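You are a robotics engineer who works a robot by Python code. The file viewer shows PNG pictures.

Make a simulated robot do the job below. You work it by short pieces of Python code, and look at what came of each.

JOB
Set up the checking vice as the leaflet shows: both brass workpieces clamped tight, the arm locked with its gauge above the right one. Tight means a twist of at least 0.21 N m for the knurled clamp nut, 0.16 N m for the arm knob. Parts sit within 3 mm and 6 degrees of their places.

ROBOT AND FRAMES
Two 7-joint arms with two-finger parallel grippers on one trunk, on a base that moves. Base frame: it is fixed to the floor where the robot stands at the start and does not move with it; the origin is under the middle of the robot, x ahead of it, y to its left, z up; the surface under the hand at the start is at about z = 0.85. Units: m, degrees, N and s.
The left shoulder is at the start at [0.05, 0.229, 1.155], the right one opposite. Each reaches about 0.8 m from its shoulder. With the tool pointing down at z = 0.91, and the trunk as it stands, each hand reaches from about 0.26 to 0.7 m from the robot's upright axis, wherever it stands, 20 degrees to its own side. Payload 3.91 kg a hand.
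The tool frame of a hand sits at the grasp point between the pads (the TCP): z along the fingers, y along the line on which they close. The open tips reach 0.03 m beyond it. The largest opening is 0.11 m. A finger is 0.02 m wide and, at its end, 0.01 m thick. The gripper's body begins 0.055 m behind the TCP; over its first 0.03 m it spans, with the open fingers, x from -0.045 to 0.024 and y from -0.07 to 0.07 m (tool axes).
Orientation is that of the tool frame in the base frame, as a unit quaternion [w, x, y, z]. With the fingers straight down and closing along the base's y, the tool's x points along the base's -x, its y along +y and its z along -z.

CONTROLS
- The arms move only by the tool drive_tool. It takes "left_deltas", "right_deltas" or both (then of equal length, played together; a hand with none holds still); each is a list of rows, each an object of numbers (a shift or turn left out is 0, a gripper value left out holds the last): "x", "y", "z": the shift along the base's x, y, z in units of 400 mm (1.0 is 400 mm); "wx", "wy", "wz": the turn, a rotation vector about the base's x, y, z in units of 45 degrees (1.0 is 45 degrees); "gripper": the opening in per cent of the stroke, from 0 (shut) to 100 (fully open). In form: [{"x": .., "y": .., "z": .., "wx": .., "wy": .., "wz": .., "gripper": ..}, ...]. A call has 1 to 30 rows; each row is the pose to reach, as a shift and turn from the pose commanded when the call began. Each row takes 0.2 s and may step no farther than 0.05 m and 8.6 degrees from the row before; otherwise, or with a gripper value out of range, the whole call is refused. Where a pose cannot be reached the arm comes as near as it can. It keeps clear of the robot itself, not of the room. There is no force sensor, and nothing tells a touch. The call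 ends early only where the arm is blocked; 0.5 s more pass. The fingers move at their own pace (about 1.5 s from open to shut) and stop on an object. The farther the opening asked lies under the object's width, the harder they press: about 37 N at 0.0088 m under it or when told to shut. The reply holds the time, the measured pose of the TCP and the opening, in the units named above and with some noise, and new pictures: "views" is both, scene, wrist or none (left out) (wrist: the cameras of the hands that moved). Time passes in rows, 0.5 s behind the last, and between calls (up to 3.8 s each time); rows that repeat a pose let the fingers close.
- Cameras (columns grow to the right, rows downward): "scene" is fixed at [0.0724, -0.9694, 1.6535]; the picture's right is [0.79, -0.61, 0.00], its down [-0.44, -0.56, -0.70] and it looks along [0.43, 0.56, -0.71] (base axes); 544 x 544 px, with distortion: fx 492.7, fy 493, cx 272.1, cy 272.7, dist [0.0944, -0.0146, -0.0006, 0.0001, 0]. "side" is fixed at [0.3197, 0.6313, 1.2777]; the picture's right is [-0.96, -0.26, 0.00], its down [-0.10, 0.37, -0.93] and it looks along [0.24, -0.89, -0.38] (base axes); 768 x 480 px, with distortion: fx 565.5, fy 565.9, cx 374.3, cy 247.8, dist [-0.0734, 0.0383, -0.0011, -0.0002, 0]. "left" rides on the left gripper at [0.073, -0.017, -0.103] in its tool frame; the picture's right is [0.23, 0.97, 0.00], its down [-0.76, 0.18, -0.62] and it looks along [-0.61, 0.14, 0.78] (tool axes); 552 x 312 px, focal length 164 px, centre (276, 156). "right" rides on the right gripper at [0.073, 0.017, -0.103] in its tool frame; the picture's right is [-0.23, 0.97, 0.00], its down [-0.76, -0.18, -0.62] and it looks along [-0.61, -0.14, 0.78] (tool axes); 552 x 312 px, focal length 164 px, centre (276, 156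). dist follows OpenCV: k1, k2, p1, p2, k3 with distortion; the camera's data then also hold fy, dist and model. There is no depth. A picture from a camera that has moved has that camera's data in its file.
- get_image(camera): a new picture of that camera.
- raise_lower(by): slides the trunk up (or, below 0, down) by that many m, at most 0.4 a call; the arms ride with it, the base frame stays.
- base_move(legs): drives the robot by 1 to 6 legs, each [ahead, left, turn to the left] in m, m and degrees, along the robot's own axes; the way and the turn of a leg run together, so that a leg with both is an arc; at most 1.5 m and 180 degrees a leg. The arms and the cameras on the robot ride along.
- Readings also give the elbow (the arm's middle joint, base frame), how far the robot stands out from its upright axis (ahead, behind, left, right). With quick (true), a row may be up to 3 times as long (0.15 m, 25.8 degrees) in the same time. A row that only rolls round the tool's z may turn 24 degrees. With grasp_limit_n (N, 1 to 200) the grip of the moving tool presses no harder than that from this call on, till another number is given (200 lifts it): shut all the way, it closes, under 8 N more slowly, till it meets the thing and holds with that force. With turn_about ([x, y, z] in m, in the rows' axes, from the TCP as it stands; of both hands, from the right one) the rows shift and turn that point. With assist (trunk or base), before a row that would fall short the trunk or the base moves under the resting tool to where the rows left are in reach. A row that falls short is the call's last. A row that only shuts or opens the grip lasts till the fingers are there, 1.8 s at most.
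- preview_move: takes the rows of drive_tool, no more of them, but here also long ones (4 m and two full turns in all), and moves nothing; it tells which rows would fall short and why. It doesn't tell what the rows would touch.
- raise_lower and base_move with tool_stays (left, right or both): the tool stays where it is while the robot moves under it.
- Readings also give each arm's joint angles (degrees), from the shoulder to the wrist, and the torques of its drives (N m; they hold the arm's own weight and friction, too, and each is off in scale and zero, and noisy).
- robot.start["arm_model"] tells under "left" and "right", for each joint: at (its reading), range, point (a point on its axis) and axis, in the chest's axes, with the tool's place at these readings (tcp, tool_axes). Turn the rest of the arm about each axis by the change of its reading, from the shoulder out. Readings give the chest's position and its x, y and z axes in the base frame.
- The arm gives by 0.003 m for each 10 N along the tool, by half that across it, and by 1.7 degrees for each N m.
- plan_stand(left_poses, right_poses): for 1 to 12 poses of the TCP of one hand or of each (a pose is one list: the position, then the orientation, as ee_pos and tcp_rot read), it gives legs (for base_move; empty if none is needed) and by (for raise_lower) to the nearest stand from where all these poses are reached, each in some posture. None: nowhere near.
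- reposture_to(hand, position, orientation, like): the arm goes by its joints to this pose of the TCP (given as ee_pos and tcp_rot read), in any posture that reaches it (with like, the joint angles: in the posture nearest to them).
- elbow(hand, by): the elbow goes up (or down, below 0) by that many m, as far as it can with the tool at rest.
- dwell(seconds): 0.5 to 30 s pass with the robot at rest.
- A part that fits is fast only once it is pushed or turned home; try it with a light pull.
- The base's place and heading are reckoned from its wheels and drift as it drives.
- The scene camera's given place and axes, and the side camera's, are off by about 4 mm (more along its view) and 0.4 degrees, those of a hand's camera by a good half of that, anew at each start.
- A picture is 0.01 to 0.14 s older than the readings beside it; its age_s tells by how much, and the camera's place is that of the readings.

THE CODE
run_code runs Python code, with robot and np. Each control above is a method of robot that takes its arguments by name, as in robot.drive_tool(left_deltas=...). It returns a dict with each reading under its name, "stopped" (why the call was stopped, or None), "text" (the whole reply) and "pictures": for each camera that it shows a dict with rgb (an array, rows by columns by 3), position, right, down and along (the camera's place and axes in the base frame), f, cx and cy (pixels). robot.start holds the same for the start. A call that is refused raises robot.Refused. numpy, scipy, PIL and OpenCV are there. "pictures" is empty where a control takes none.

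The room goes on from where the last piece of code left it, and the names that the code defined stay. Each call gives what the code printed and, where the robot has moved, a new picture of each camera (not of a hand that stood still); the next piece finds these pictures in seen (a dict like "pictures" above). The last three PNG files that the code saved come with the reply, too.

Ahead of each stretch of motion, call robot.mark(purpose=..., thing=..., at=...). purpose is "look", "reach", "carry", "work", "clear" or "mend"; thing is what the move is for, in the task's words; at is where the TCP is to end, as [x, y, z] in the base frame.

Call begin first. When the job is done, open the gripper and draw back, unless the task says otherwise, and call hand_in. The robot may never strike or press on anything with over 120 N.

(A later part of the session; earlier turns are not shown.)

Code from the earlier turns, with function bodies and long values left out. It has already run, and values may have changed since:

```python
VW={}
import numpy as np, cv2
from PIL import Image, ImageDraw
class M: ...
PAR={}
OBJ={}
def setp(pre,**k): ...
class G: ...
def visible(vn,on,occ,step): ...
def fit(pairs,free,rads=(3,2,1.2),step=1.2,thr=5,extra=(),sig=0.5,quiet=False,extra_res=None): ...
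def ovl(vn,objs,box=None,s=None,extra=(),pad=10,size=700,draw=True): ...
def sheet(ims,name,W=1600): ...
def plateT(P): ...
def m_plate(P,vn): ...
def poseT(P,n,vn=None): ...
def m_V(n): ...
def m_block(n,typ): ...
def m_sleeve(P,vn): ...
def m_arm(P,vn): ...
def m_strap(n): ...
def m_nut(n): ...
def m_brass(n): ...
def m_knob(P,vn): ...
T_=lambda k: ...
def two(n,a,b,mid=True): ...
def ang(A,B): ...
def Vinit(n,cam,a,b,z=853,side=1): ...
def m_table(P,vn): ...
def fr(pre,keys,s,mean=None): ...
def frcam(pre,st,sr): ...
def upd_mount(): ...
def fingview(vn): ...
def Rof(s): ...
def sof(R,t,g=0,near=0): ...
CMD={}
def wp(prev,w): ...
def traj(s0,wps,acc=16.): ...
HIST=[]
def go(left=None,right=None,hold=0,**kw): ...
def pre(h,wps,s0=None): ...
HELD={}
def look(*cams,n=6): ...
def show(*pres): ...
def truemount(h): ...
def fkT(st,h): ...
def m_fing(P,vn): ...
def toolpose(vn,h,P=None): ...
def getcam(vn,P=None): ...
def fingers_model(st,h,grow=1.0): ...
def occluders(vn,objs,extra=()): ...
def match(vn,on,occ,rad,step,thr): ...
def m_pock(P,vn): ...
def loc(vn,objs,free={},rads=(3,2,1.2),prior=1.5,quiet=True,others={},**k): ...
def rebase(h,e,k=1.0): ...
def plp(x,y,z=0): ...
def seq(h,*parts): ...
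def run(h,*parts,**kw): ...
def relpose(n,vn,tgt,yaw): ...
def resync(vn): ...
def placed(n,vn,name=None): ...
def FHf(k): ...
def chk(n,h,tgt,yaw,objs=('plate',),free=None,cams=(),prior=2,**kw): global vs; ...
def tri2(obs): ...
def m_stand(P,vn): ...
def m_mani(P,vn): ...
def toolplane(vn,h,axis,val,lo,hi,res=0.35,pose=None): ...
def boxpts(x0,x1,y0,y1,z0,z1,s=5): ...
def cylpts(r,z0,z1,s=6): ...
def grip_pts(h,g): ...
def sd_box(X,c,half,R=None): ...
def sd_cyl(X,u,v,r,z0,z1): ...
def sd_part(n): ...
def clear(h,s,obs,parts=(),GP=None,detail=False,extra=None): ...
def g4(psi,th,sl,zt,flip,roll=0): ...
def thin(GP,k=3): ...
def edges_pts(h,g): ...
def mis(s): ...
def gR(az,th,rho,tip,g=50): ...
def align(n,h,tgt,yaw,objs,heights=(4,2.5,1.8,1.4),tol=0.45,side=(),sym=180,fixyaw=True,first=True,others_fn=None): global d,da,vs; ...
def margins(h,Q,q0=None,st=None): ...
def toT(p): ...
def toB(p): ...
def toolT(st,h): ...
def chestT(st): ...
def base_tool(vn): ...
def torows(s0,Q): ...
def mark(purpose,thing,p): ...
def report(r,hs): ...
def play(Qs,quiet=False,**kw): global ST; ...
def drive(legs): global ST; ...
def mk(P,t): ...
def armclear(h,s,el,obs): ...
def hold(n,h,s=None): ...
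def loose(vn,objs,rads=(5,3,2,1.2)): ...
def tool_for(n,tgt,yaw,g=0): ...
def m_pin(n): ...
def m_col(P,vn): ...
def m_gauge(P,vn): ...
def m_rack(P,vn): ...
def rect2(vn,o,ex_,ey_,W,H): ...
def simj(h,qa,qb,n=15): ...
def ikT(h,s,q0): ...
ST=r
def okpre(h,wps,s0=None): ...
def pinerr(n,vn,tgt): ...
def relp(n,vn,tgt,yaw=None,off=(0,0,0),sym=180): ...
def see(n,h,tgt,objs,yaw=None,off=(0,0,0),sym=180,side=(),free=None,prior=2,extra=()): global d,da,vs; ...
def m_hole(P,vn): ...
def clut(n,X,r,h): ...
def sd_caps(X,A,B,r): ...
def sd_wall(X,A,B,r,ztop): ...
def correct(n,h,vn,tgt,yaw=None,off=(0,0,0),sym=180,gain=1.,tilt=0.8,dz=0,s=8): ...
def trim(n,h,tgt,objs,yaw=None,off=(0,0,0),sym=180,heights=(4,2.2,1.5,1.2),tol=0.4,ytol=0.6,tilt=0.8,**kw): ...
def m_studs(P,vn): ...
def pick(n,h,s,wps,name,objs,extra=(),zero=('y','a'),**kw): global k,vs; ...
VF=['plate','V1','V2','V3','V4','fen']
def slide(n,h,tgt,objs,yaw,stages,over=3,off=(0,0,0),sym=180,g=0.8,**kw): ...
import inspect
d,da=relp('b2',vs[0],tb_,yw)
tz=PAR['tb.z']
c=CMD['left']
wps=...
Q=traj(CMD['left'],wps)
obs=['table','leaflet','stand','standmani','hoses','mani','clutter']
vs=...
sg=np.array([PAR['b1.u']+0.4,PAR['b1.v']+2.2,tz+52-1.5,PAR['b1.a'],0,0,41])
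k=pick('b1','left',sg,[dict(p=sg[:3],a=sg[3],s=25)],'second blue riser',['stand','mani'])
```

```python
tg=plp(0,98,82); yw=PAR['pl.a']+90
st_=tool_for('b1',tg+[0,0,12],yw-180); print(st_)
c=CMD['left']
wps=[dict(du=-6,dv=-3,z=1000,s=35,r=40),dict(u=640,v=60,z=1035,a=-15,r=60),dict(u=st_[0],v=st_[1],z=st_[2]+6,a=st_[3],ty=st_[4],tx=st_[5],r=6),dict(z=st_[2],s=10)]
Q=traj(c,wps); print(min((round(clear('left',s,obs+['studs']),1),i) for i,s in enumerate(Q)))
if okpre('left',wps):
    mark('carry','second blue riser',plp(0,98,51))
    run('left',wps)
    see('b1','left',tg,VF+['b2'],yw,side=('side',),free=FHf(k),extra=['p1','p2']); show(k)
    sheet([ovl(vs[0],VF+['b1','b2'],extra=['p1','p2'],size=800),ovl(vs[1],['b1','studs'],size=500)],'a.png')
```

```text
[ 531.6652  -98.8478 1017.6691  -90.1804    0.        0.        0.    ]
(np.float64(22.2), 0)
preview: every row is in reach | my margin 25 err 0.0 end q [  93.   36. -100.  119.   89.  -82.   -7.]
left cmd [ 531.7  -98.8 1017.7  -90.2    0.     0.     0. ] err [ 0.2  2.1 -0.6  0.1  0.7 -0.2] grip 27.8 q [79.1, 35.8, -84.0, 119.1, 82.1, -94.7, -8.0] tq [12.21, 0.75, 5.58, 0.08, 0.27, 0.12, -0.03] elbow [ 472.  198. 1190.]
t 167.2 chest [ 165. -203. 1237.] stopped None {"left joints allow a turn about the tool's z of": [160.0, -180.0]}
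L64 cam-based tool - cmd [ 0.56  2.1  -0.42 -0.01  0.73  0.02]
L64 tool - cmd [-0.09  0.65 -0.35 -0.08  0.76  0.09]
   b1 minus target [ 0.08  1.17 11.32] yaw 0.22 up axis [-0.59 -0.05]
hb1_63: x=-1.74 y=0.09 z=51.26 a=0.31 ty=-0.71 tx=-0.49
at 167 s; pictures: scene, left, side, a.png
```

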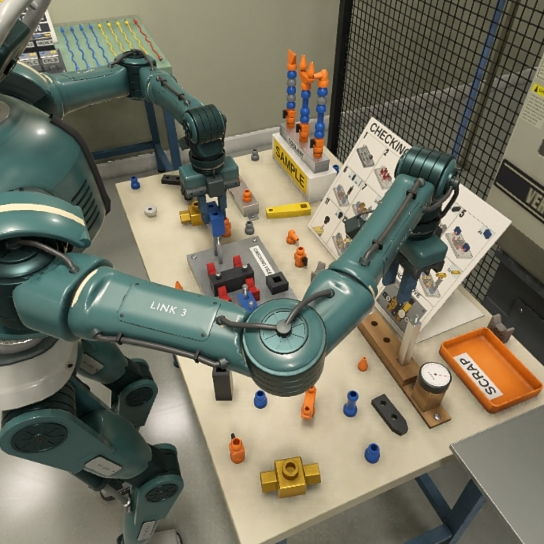

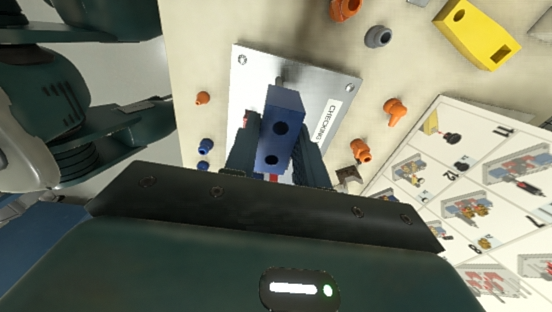

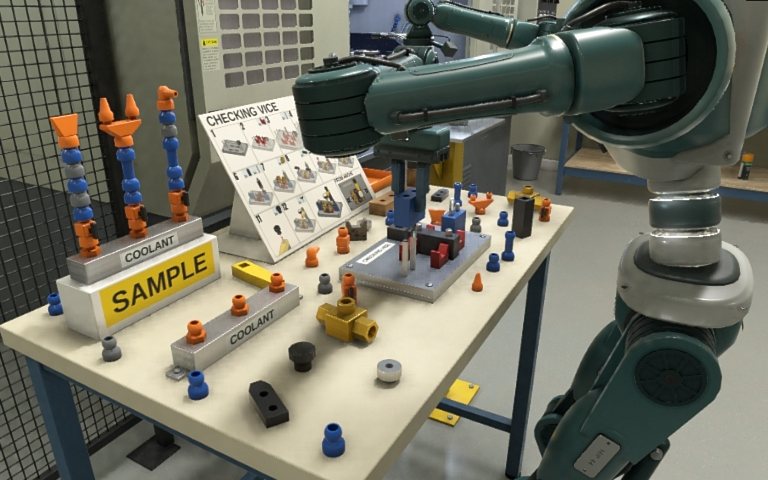

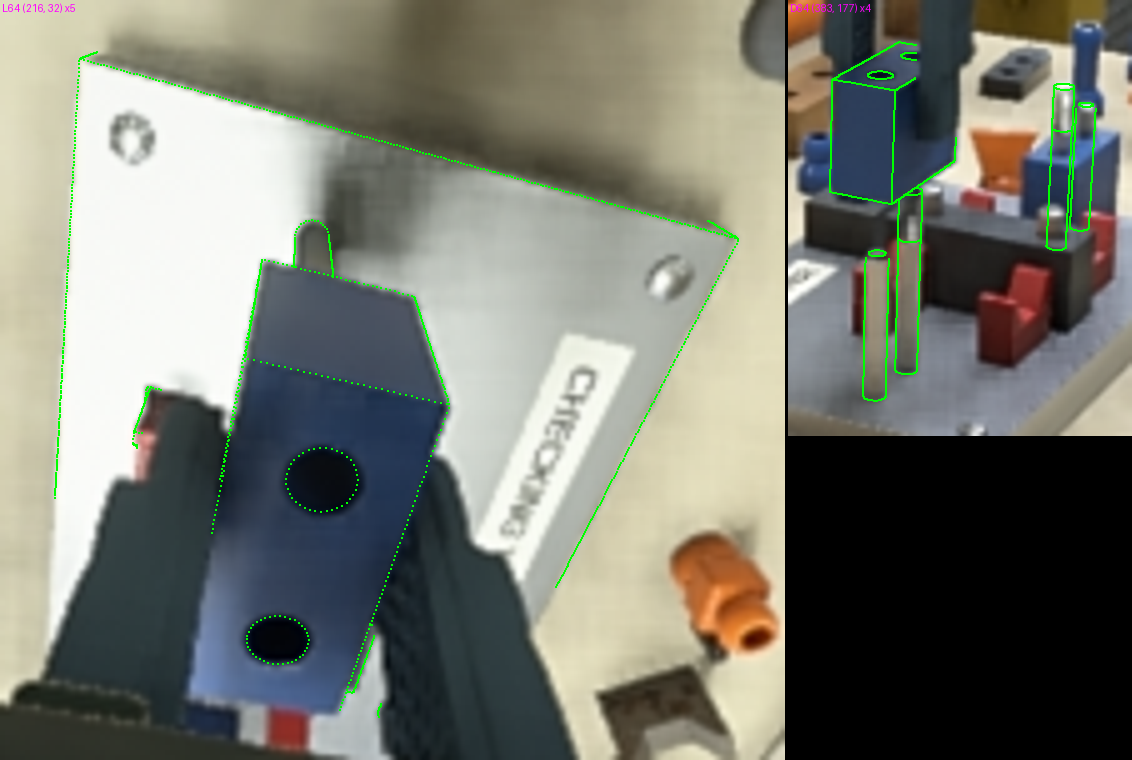

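```python
ok=trim('b1','left',tg,VF+['b2'],yw,heights=(4,2.2,1.5),tol=0.45,side=('side',),extra=['p1','p2'])
print(ok)
if ok:
    run('left',[dict(dz=-d[2]-7,s=4)])
    see('b1','left',tg,VF+['b2'],yw,prior=3,extra=['p1','p2'])
```

```text
L65 cam-based tool - cmd [-0.18  2.1  -0.4  -0.02  0.55 -0.08]
L65 tool - cmd [-0.15  1.68  0.09 -0.    0.54 -0.06]
   b1 minus target [-0.19  0.97  4.44] yaw 0.31 up axis [0.04 0.21]
L66 cam-based tool - cmd [ 0.75  2.68  0.74 -0.02  0.55 -0.14]
L66 tool - cmd [ 0.76  2.05  0.71 -0.01  0.54 -0.11]
   b1 minus target [0.87 0.37 2.81] yaw 0.3 up axis [0.08 0.21]
L67 cam-based tool - cmd [ 0.08  2.75  0.05 -0.01  0.57 -0.07]
L67 tool - cmd [ 0.46  2.33  0.01  0.01  0.55 -0.04]
   b1 minus target [-0.24  0.29  0.8 ] yaw 0.32 up axis [0.01 0.2 ]
True
left cmd [ 531.3 -101.2  999.   -90.2   -0.    -0.5    0. ] err [-1.1  2.8  0.6 -0.1  0.5 -0.2] grip 27.8 q [77.9, 35.9, -86.1, 118.2, 80.5, -92.4, -8.6] tq [12.22, 0.71, 5.77, -0.1, 0.36, 0.09, -0.05] elbow [ 469.  193. 1183.]
t 169.8 chest [ 165. -203. 1238.] stopped None {"left joints allow a turn about the tool's z of": [160.0, -180.0]}
L68 cam-based tool - cmd [-0.14  3.64  1.23 -0.01  0.52 -0.12]
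L68 tool - cmd [ 0.47  2.6   1.28 -0.06  0.51 -0.08]
   b1 minus target [-0.27  0.51 -5.73] yaw 0.26 up axis [0.06 0.24]
at 170 s; pictures: scene, left, side
```

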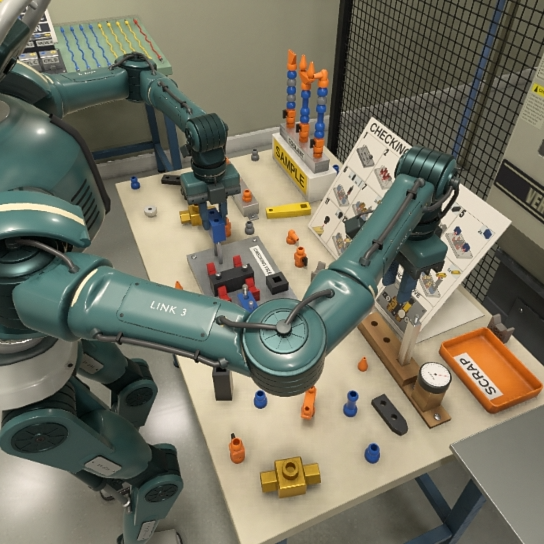

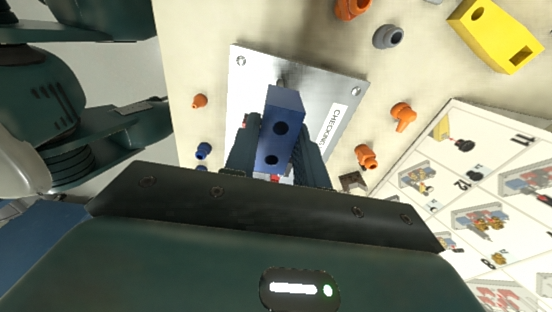

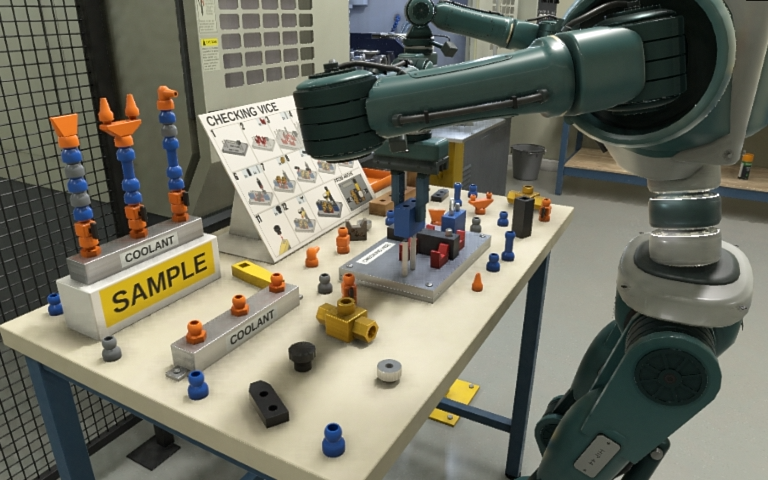

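```python
tb_=plp(0,98,0)
d,da=relp('b1',vs[0],tb_,yw)
ok=slide('b1','left',tb_,VF+['b2'],yw,stages=(56,0),over=2.5,extra=['p1','p2'])
print(ok)
```

```text
b1 minus target [-0.27  0.51 76.27] yaw 0.26 up axis [0.06 0.24]
L69 cam-based tool - cmd [ 0.07  2.46  0.76  0.08  0.57 -0.16]
L69 tool - cmd [ 0.6   2.15  1.19 -0.05  0.57 -0.13]
   b1 minus target [-0.18 -0.29 55.91] yaw 0.27 up axis [0.1  0.18]
left cmd [ 531.3 -101.6  920.3  -90.2   -0.    -0.5    0. ] err [0.6 2.  4.3 0.2 0.5 0.3] grip 27.8 q [70.2, 34.9, -91.5, 114.0, 70.2, -85.6, -10.3] tq [9.68, 0.64, 3.45, -0.14, -0.04, 0.66, 0.01] elbow [ 461.  190. 1148.]
t 172.9 chest [ 164. -202. 1239.] stopped None {"left joints allow a turn about the tool's z of": [160.0, -200.0]}
L70 cam-based tool - cmd [1.07 2.18 3.77 0.07 0.51 0.27]
L70 tool - cmd [ 0.83  2.19  5.1  -0.08  0.51  0.3 ]
   b1 minus target [ 0.43 -0.31  1.41] yaw 0.22 up axis [-0.33  0.24]
True
at 173 s; pictures: scene, left, side
```

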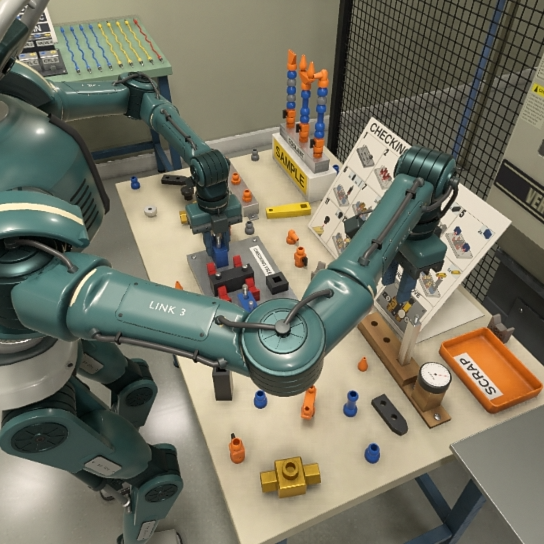

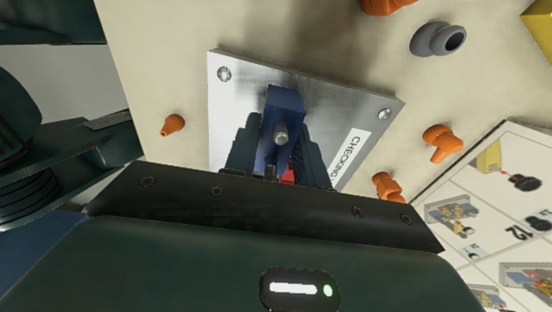

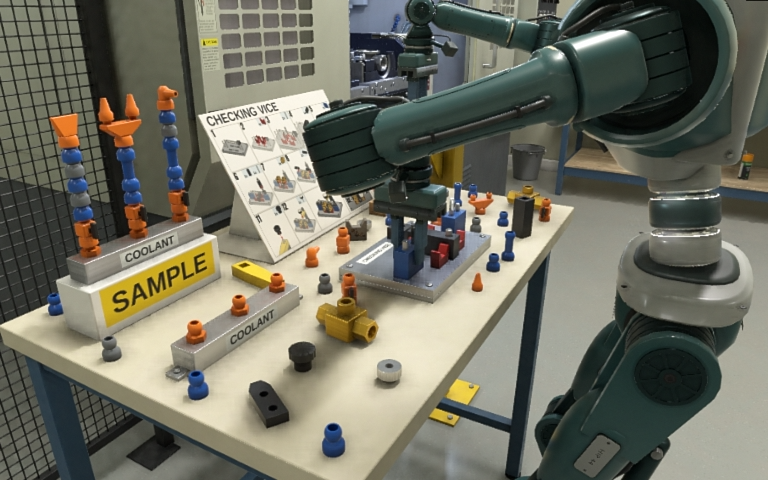

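```python
placed('b1',vs[0]); PAR['b1p.z']=22.7
vr=look('right','scene','side')
for n_ in ['col','rack','ga','slv','w1','w2']: show(n_)
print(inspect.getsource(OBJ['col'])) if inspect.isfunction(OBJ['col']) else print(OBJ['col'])
sheet([ovl(vr[0],['col','rack','ga'],box=(150,0,450,200),s=4),ovl(vr[2],['col','rack'],size=500),ovl(vr[1],['col','rack','ga'],size=500)],'a.png')
```

```text
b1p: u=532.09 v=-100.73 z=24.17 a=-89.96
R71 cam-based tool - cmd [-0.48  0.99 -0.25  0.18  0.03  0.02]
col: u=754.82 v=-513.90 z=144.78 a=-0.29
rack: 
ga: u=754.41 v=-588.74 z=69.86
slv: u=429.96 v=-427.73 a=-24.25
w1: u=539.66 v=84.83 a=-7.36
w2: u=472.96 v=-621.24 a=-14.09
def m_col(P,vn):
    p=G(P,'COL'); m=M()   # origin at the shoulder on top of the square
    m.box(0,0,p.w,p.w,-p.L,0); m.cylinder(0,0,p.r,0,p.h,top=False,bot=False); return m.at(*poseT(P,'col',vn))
at 173 s; pictures: a.png
```

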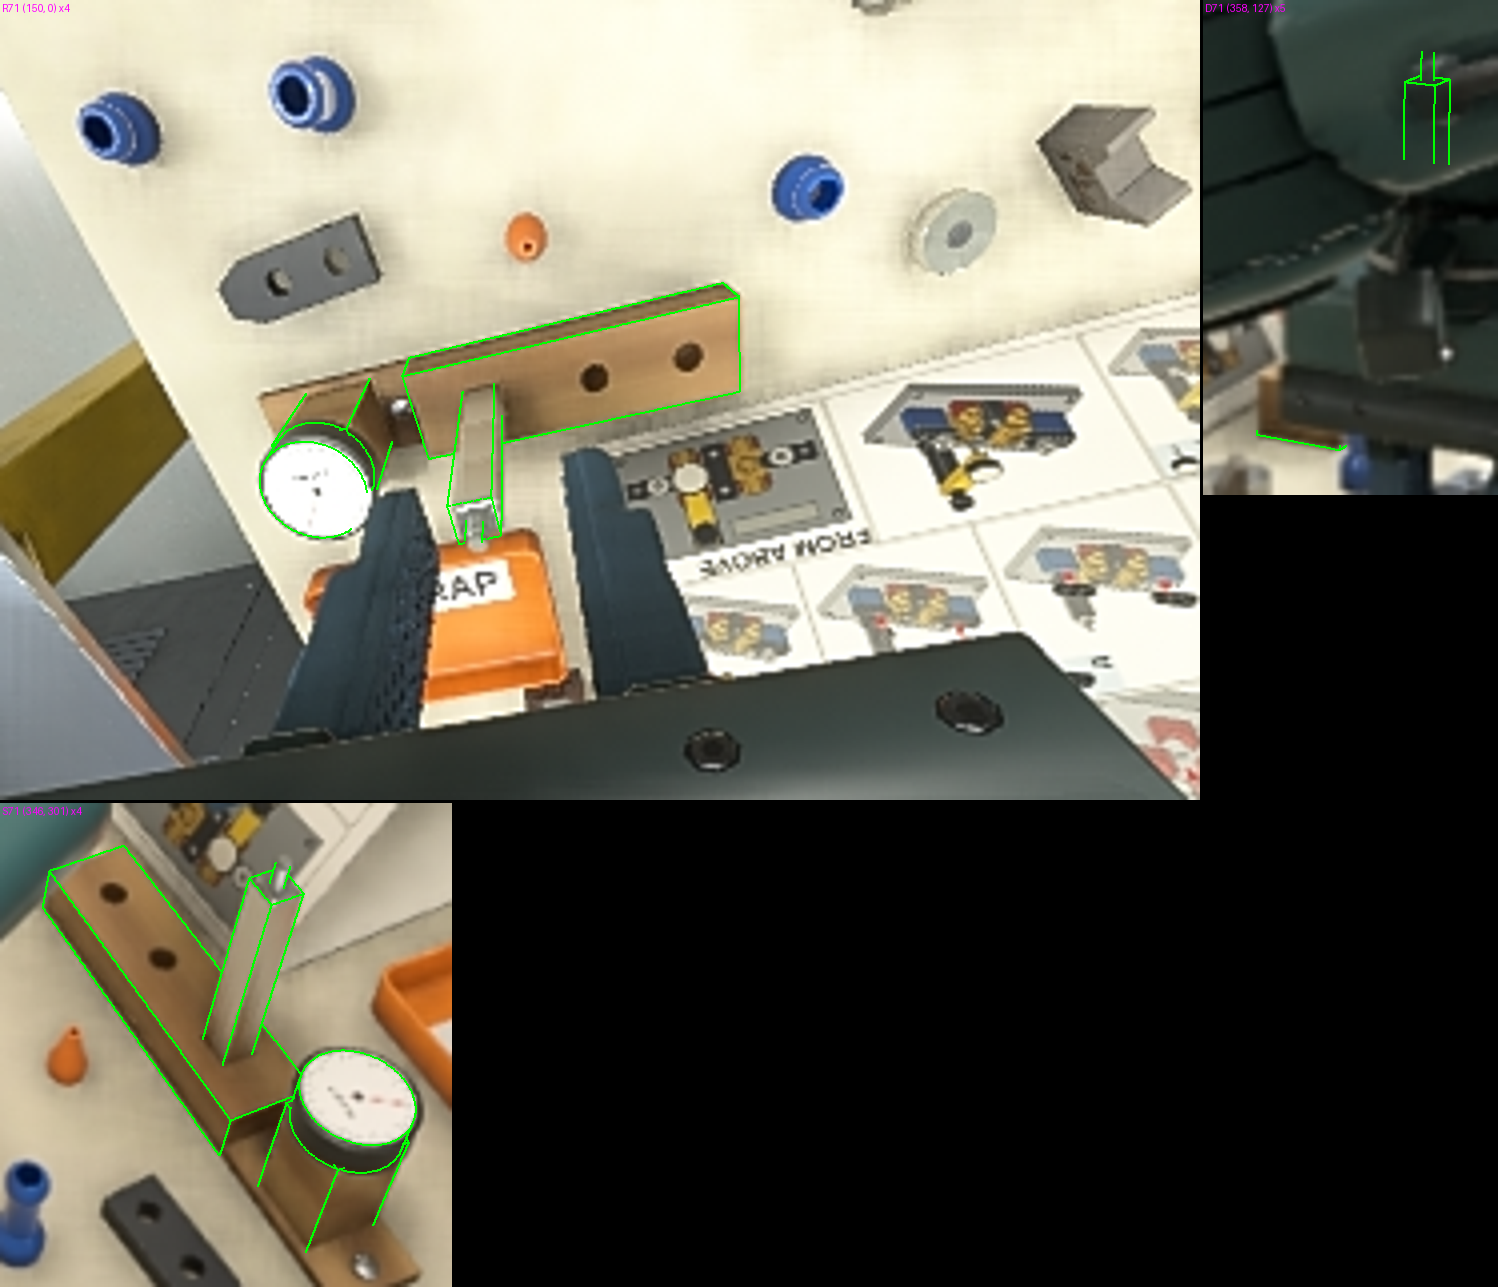

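```python
loc(vr[0],['rack','ga','col'],fr('col','u v a',1),others={vr[1]:['col']}); show('col')
sgc=np.array([PAR['col.u'],PAR['col.v'],980,PAR['col.a'],0,0,30])
wl=[dict(z=1008,s=30,r=25),dict(u=PAR['w1.u'],v=PAR['w1.v']-25,z=1005,a=-20,tx=0,r=25),dict(u=PAR['w1.u'],v=PAR['w1.v'],z=962,a=PAR['w1.a'],g=36)]
wr=[dict(u=sgc[0],v=sgc[1],z=1060,a=sgc[3],r=15),dict(z=sgc[2],s=22)]
print(clear('right',sgc,['leaflet','table'],['ga'],detail=3))
if okpre('left',wl) and okpre('right',wr):
    mark('clear','second blue riser',CMD['left'][:3]+[0,0,88])
    run('left',dict(g=41,dz=3),quiet=True)
    mark('reach','column',sgc)
    go(left=wl,right=wr)
    vs=look('right','left','side','scene')
    loc(vs[0],['rack','ga','col'],fr('col','u v a',1),others={vs[3]:['col']}); show('col')
```

```text
R71 tool - cmd [-0.88 -0.09  1.25  0.15 -0.06  0.05]
col: u=754.86 v=-513.84 z=144.78 a=-0.45
[(('fing', 'ga'), 27.3), (('fing', 'leaflet'), 80.1), (('body', 'leaflet'), 91.7)]
preview: every row is in reach | my margin 21 err 0.0 end q [ 79.  67. -94. 119.  79. -79.  45.]
preview: every row is in reach | my margin 17 err 0.0 end q [ 84.  38. -93.  59.  89. -82.  22.]
left cmd [539.7  84.8 962.   -7.4  -0.    0.   36. ] err [ 1.   2.5  1.   0.2  0.7 -0.1] grip 35.6 q [68.3, 67.4, -81.4, 118.8, 77.9, -84.4, 43.9] tq [9.04, 2.22, 5.33, 0.45, 0.3, -0.08, 0.01] elbow [ 342.  306. 1189.]
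right cmd [ 754.9 -513.8  980.    -0.4    0.     0.    30. ] err [ 2.1  1.1 -2.4  0.2 -0.2  0. ] grip 30.7 q [76.3, 37.3, -76.9, 59.0, 78.3, -88.3, 21.3] tq [15.88, 1.54, 5.59, 1.0, 0.04, -0.04, -0.01] elbow [ 470. -602. 1180.]
t 177.5 chest [ 165. -201. 1237.] stopped None {"left joints allow a turn about the tool's z of": [210.0, -130.0], "right joints allow a turn about the tool's z of": [150.0, -190.0]}
R72 cam-based tool - cmd [ 2.66  1.26 -2.13  0.04  0.03  0.04]
L72 cam-based tool - cmd [ 1.37  2.4   1.25  0.11  0.74 -0.05]
R72 tool - cmd [ 1.84  0.39 -2.31  0.04 -0.    0.15]
col: u=754.60 v=-513.81 z=144.78 a=-0.23
at 177 s; pictures: scene, right, left, side
```

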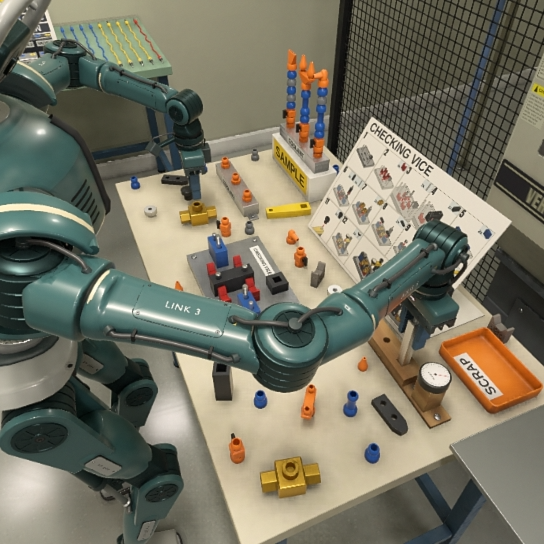

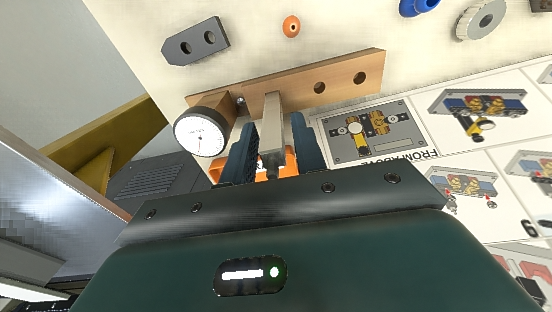

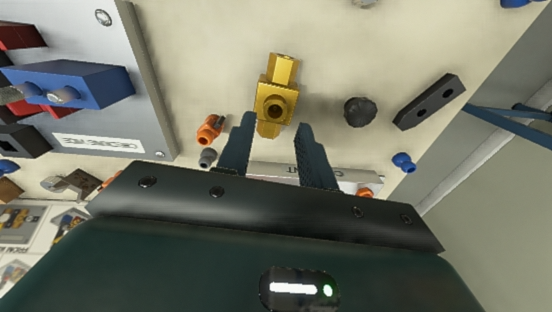

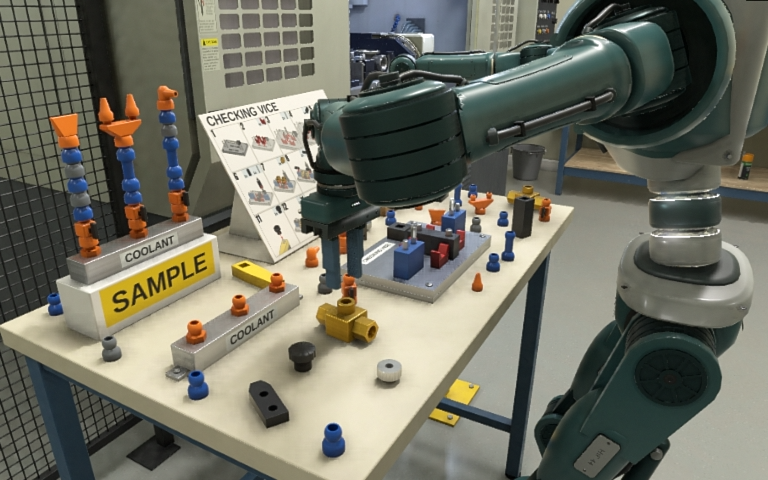

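```python
vL72=vs[1]
mark('reach','column',sgc)
run('right',dict(g=0))
vs=look('right','scene'); loc(vs[0],['rack','ga','col'],fr('col','u v',.5))
R,t=toolpose(vs[0],'right'); k=hold('col','right',sof(R,t,0,0)); PAR[k+'.y']=0; PAR[k+'.a']=0; show(k); resync(vs[0]); show('COL')
sheet([ovl(vs[0],['col','rack','ga'],size=900)],'a.png')
```

```text
right cmd [ 754.9 -513.8  980.    -0.4    0.     0.     0. ] err [ 2.1  0.9 -2.4  0.2 -0.2  0. ] grip 15.9 q [76.3, 37.3, -77.0, 59.0, 78.3, -88.3, 21.3] tq [15.91, 1.44, 5.53, 1.2, 0.13, 0.01, -0.01] elbow [ 470. -602. 1180.]
t 178.2 chest [ 165. -201. 1237.] stopped None {"right joints allow a turn about the tool's z of": [150.0, -190.0]}
R73 cam-based tool - cmd [ 2.64  1.07 -2.13  0.04  0.04  0.  ]
R73 tool - cmd [ 1.61  0.34 -2.38  0.04 -0.12  0.1 ]
hcol_73: x=2.28 y=0.00 z=-17.12 a=0.00 ty=0.12 tx=0.00
COL: w=16.09 L=135.00 r=3.00 h=14.00
at 178 s; pictures: scene, right, side, a.png
```

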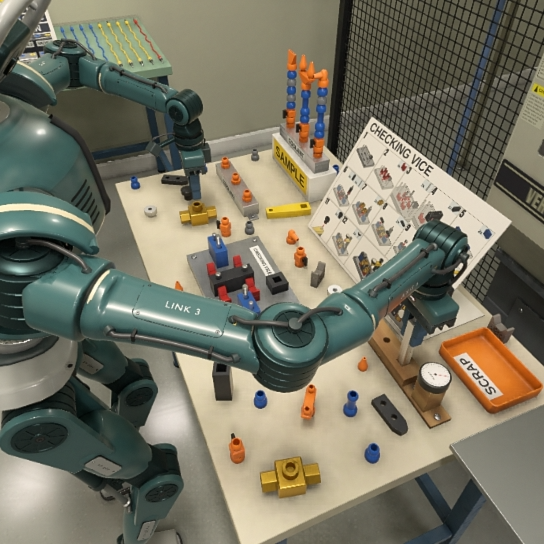

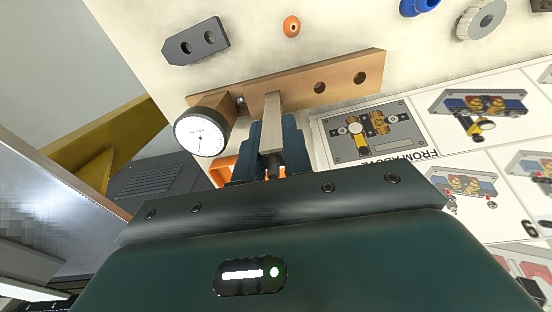

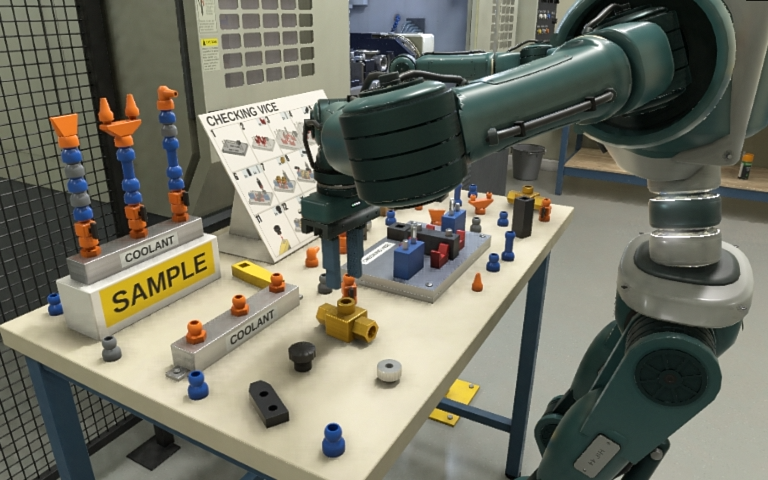

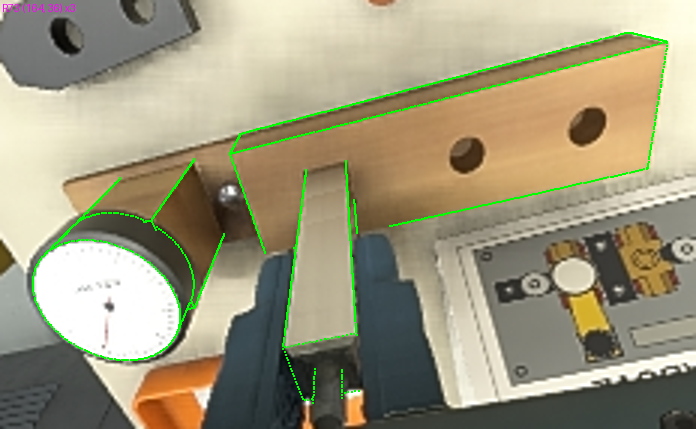

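```python
sock=plp(88,-38.9,24)
mark('carry','column',[sock[0],sock[1],980])
run('right',[dict(dz=32,s=10,vc=14),dict(z=1052,s=25)])
vs=look('right','scene')
loc(vs[0],['rack','ga'],{},extra=['col'])
sheet([ovl(vs[0],['col','rack'],size=900),ovl(vs[1],['col'],size=900,pad=20),ovl(vs[1],['col'],size=900,pad=20,draw=False)],'a.png')
```

```text
right cmd [ 756.5 -513.5 1052.    -0.4    0.     0.     0. ] err [ 1.  -0.1  0.8  0.2 -0.1  0.1] grip 15.5 q [82.7, 38.2, -74.1, 61.0, 79.4, -97.0, 22.1] tq [17.99, 0.78, 6.4, 0.85, -0.03, -0.02, -0.1] elbow [ 470. -604. 1209.]
t 179.8 chest [ 165. -201. 1237.] stopped None {"right joints allow a turn about the tool's z of": [150.0, -190.0]}
R74 cam-based tool - cmd [ 0.59  0.12  1.39 -0.   -0.    0.04]
R74 tool - cmd [-0.46 -0.44  1.3  -0.04 -0.12  0.06]
at 180 s; pictures: scene, right, side, a.png
```

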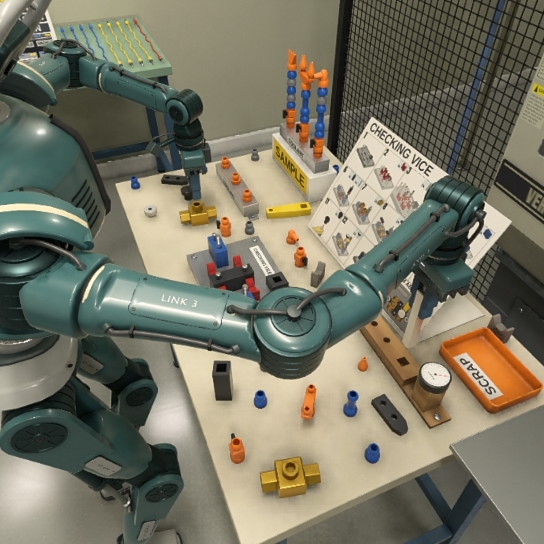

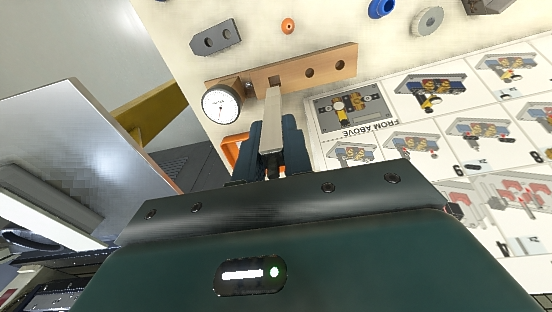

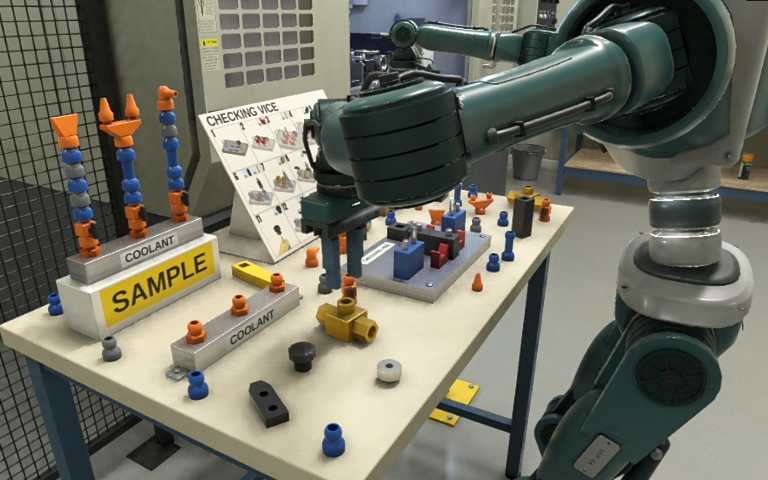

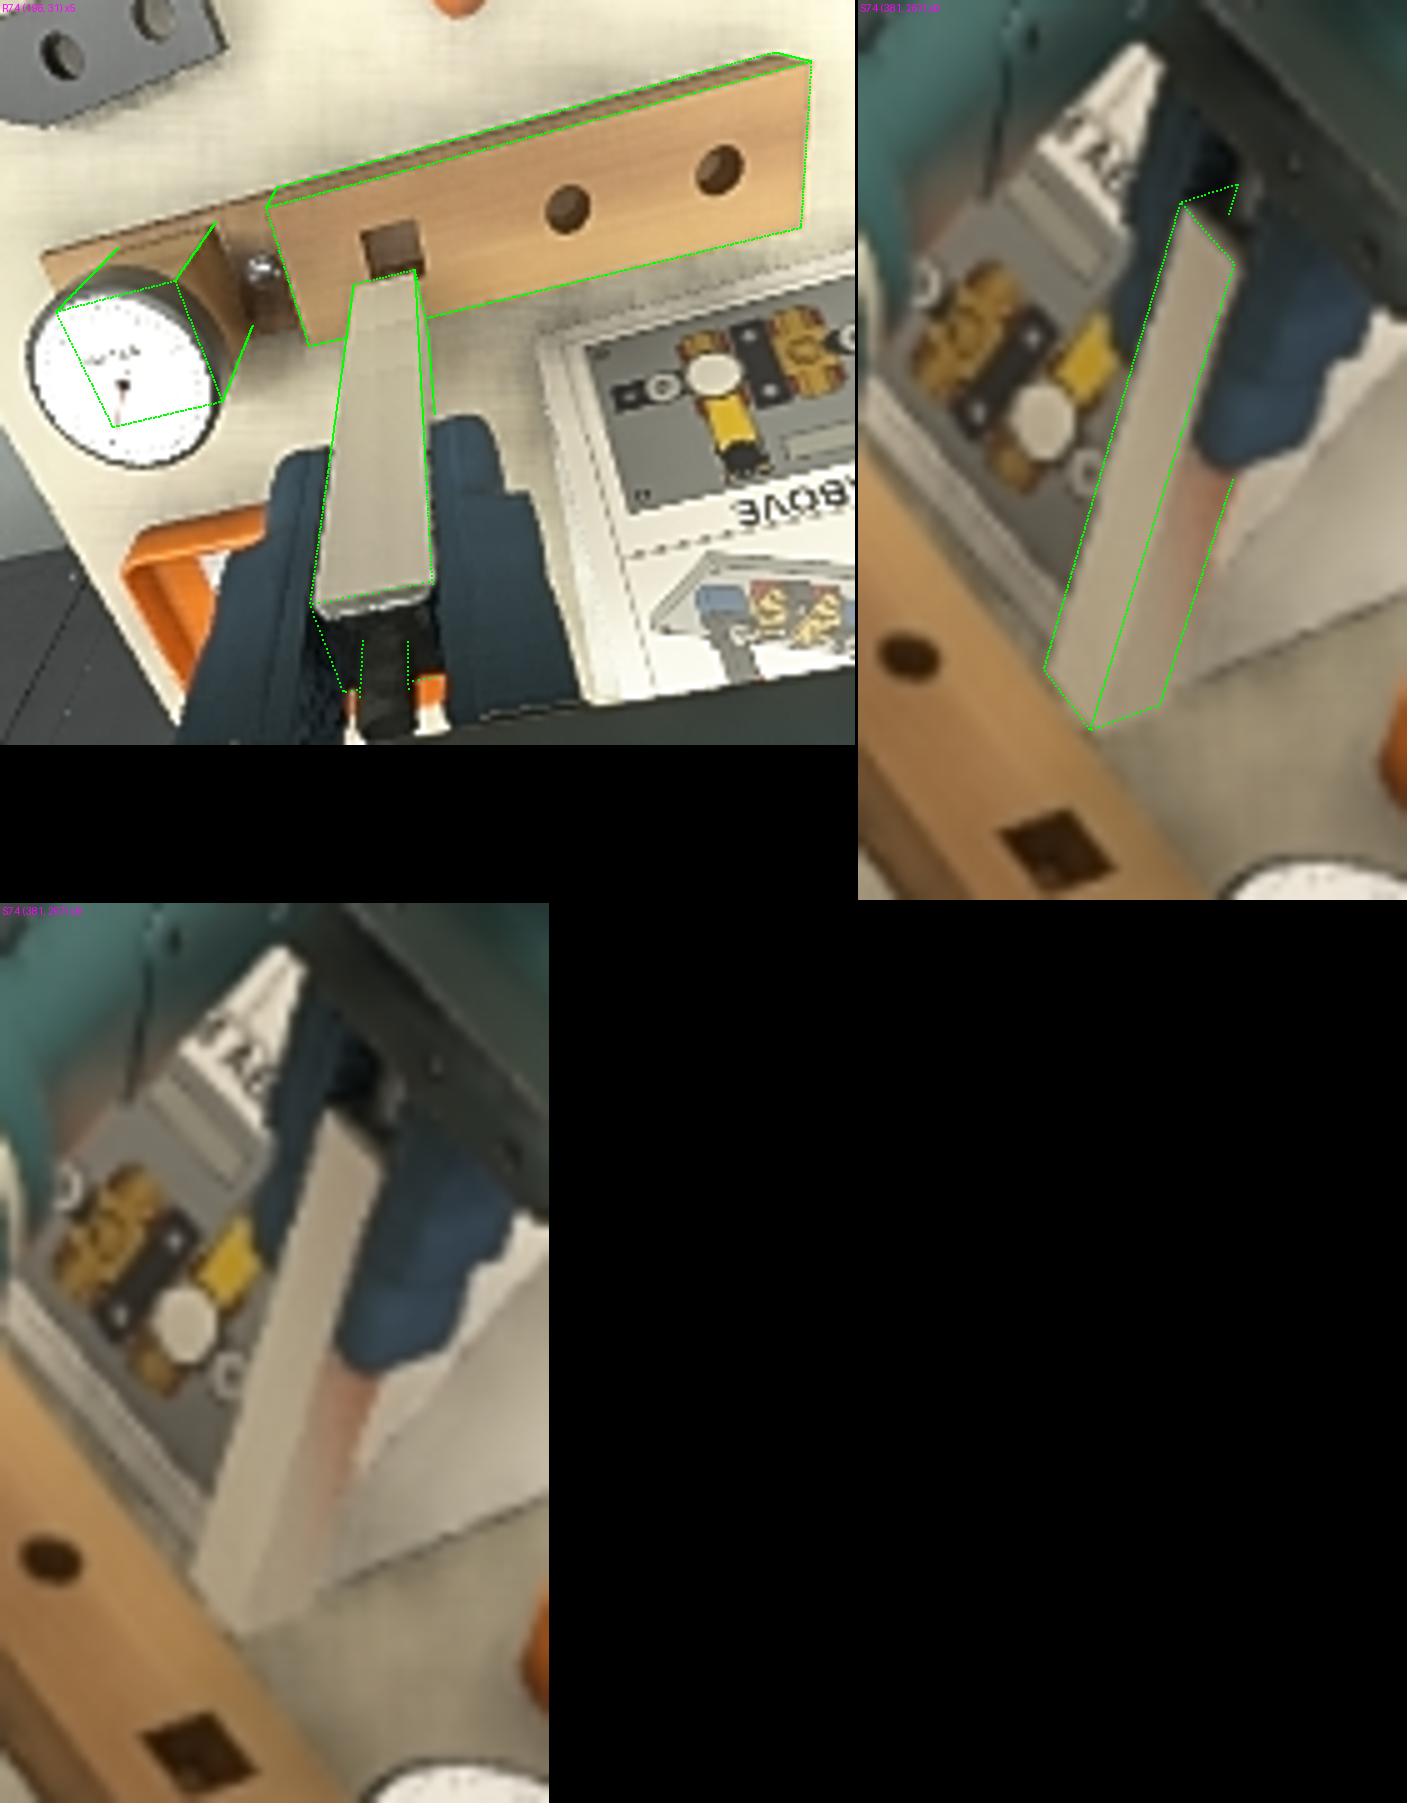

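```python
fit({vs[0]:['col','rack','ga'],vs[1]:['col']},{**frcam(vs[0],1.5,.1),**FHf(k),'COL.L':3,'COL.w':.2})
L_=PAR['COL.L']; off=(0,0,-L_); yw=PAR['pl.a']
st_=tool_for('col',sock+[0,0,L_+11],yw); print(st_)
wps=[dict(u=700,v=-400,z=1056,r=60),dict(u=st_[0],v=st_[1],z=st_[2]+12,a=st_[3],ty=st_[4],tx=st_[5],r=10),dict(z=st_[2],s=10)]
Q=traj(CMD['right'],wps); print(min((round(clear('right',s,obs+['studs']),1),i) for i,s in enumerate(Q)))
if okpre('right',wps):
    run('right',wps)
    VB=VF+['b1','b2']
    see('col','right',sock,VB,yw,off=off,sym=90,side=('side','scene'),extra=['p1','p2'])
    sheet([ovl(vs[0],['col','plate'],box=(230,40,330,160),extra=['p1','p2']+VB,s=7),ovl(vs[0],['col','plate'],box=(230,40,330,160),s=7,draw=False),ovl(vs[1],['col','plate'],box=(370,190,430,250),s=8),ovl(vs[2],['col','plate'],box=(250,220,320,300),s=8)],'a.png')
```

```text
R74/col n290 e0.25 R74/rack n606 e0.21 R74/ga n182 e0.25 S74/col n256 e0.18
R74: tx=-0.86(0.20) ty=-0.70(0.25) tz=-0.13(0.23) rx=0.05(0.08) ry=-0.06(0.07) rz=-0.03(0.05) 
hcol_73: x=1.62(0.33) y=0.07(0.14) z=-16.16(0.44) a=-0.37(0.58) ty=0.07(0.17) tx=0.18(0.09) 
COL: L=135.22(0.93) w=16.10(0.10) 
[ 620.8702 -237.611  1026.7918    0.1853   -0.0676    0.177     0.    ]
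(np.float64(91.1), 9)
preview: every row is in reach | my margin 20 err 0.0 end q [ 94.  20. -98.  93.  93. -83.  73.]
right cmd [ 620.9 -237.6 1026.8    0.2   -0.1    0.2    0. ] err [ 1.8  3.1  0.6 -0.  -0.4  0.1] grip 0.0 q [77.7, 19.2, -77.8, 93.0, 78.4, -98.2, 71.9] tq [14.04, 0.15, 6.53, 0.73, 0.03, 0.04, -0.04] elbow [ 512. -516. 1177.]
t 182.2 chest [ 165. -201. 1237.] stopped None {"right joints allow a turn about the tool's z of": [100.0, -240.0]}
R75 cam-based tool - cmd [ 1.25  3.33  0.1  -0.08 -0.13  0.11]
R75 tool - cmd [ 1.38  1.4   0.9  -0.17 -0.22  0.04]
   col minus target [ 1.83  1.48 11.89] yaw -0.17 up axis [-0.22 -0.04]
at 182 s; pictures: scene, right, side, a.png
```

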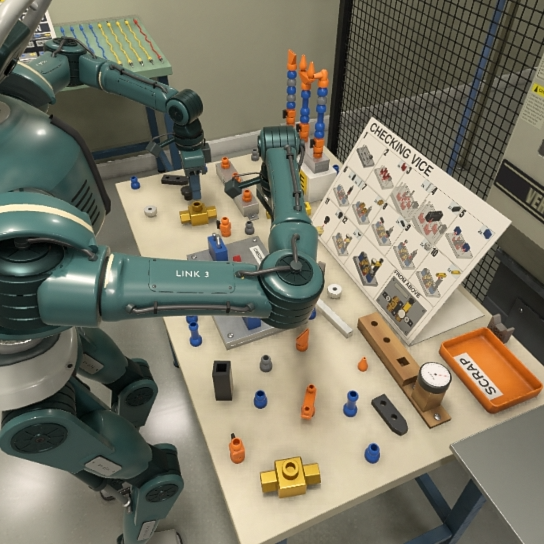

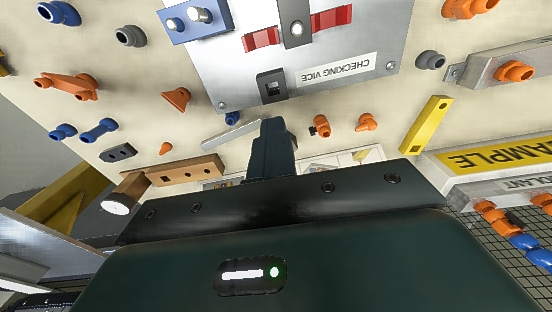

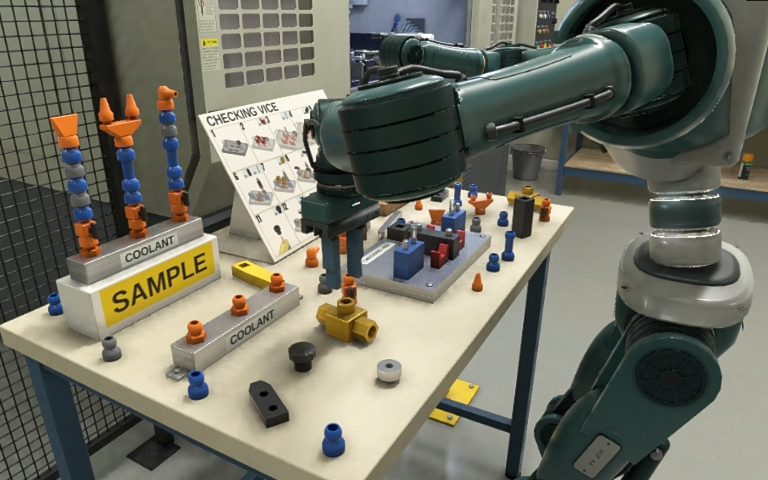

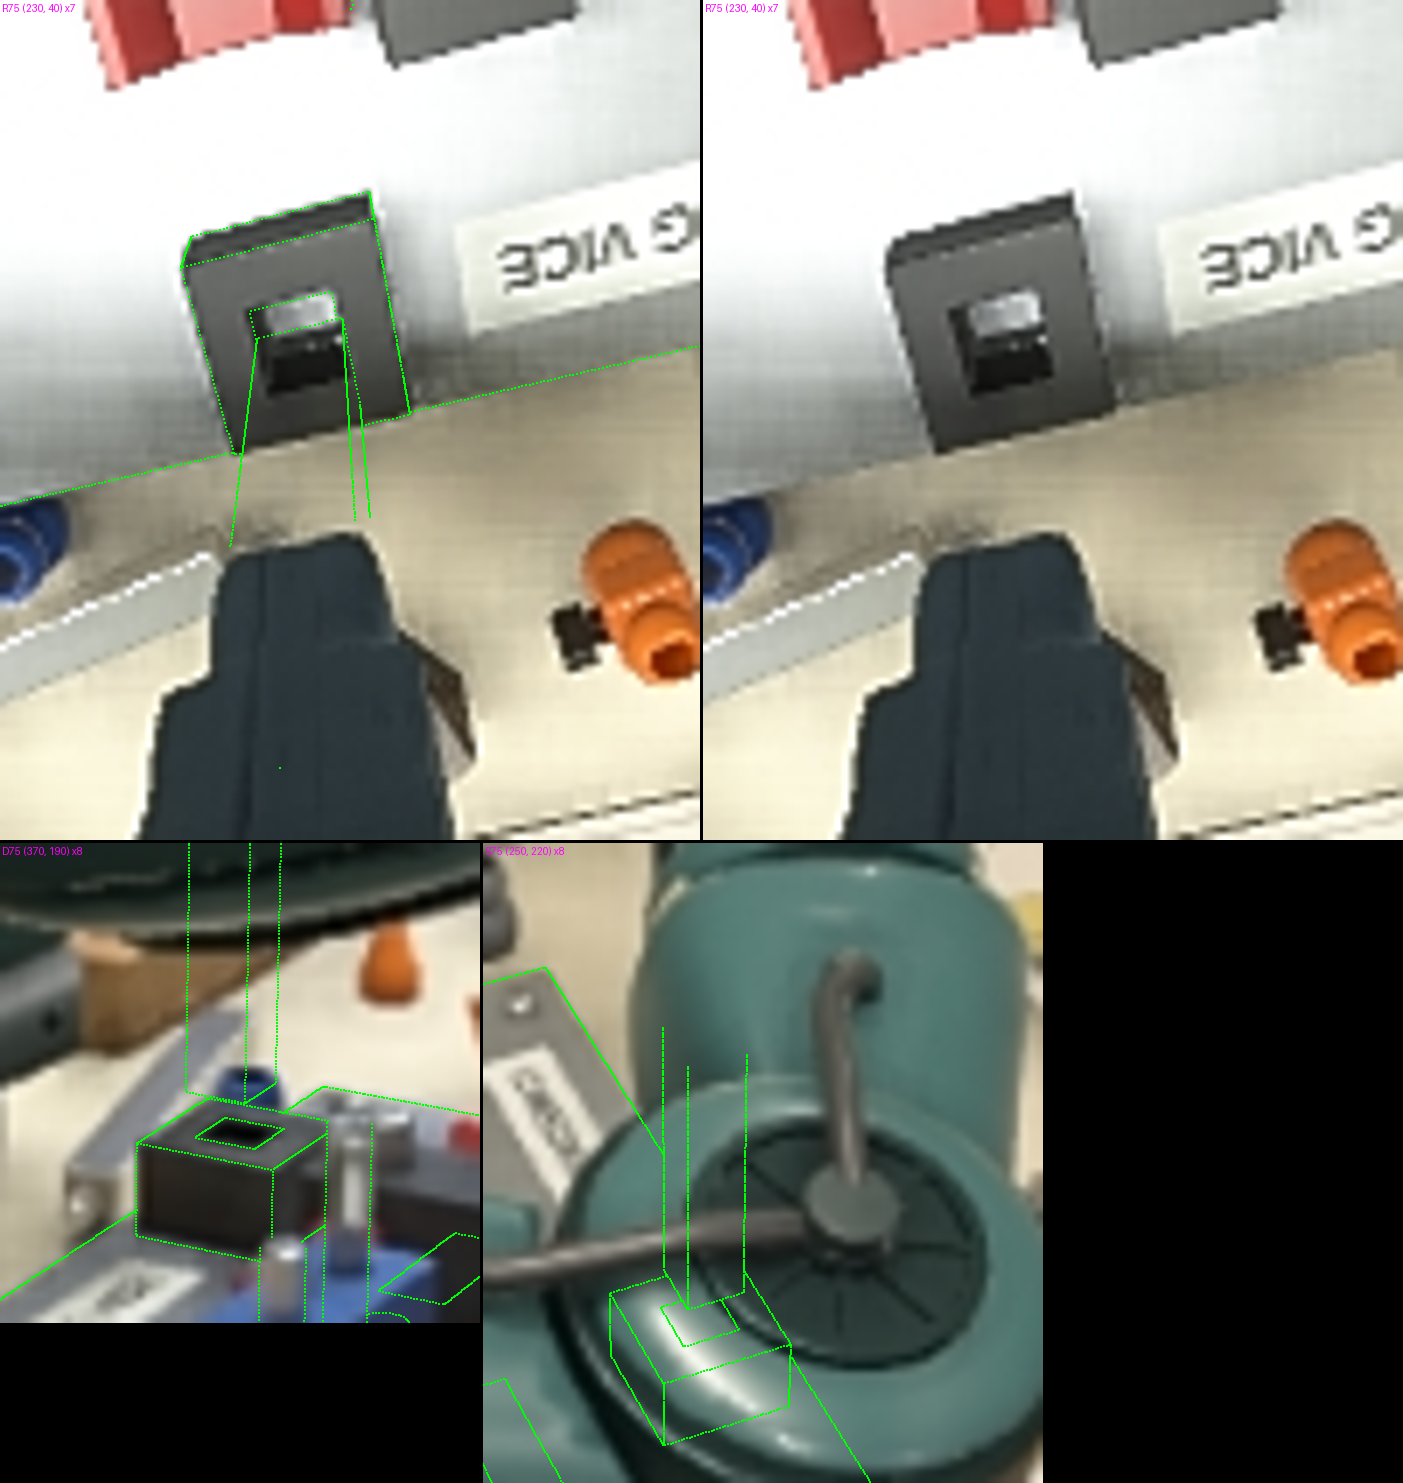

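```python
HELD.pop('col',None)
print(ST['text'])
for c_,r_ in HIST[-4:]: print({k_:r_[k_] for k_ in r_ if 'grip' in k_ or 'limit' in k_ or k_ in('stopped','time')})
print([ (i,[k_ for k_ in r_ if 'limit' in k_]) for i,(c_,r_) in enumerate(HIST) if 'limit' in r_['text']][:10])
def crop(vn,box,s): 
    x0,y0,x1,y1=box; return Image.fromarray(VW[vn]['rgb'][y0:y1,x0:x1]).resize((int((x1-x0)*s),int((y1-y0)*s)),Image.BICUBIC)
print([n_ for n_ in VW][-30:])
sheet([crop('S75',(260,240,420,380),5),crop('R75',(130,80,330,200),4),crop('R71',(250,0,480,110),3.4),crop('S72',(260,240,420,380),4)],'a.png')
```

```text
clock: 182.2
left_ee_pos: [0.5499, -0.0439, 0.963]
left_tcp_rot: [-0.006, 0.177, 0.984, 0.001]
left_grip_width: 0.0356
left_joint angles: [70.7, 67.5, -84.1, 118.8, 78.4, -83.6, 44.0]
left_joint torques: [9.57, 2.7, 5.21, -0.03, 0.38, 0.04, 0.01]
left_elbow: [0.4075, 0.2144, 1.1914]
right_ee_pos: [0.5559, -0.3759, 1.0274]
right_tcp_rot: [0.004, 0.114, 0.993, 0.002]
right_grip_width: 0.0
right_joint angles: [77.7, 19.2, -77.8, 93.0, 78.4, -98.2, 71.9]
right_joint torques: [14.04, 0.15, 6.53, 0.73, 0.03, 0.04, -0.04]
right_elbow: [0.3834, -0.6243, 1.1769]
right joints allow a turn about the tool's z of: [100.0, -240.0]
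trunk travel left (down, up): [-0.457, 0.046]
robot x, y, heading: [0.1176, -0.2413, -12.9]
stands out: [0.501, 0.295, 0.572, 0.375]
chest position: [0.1179, -0.2385, 1.2366]
chest axes: [[0.9749, -0.2228, 0.0], [0.2228, 0.9749, 0.0], [0.0, 0.0, 1.0]]
{'stopped': None, 'left_grip_width': 0.0356, 'right_grip_width': 0.0307}
{'stopped': None, 'left_grip_width': 0.0356, 'right_grip_width': 0.0159}
{'stopped': None, 'left_grip_width': 0.0356, 'right_grip_width': 0.0155}
{'stopped': None, 'left_grip_width': 0.0356, 'right_grip_width': 0.0}
[]
['L60', 'L61', 'L62', 'D62', 'L63', 'L64', 'D64', 'L65', 'D65', 'L66', 'D66', 'L67', 'D67', 'L68', 'L69', 'L70', 'R71', 'S71', 'D71', 'R72', 'L72', 'D72', 'S72', 'R73', 'S73', 'R74', 'S74', 'R75', 'D75', 'S75']
at 182 s; pictures: a.png
```

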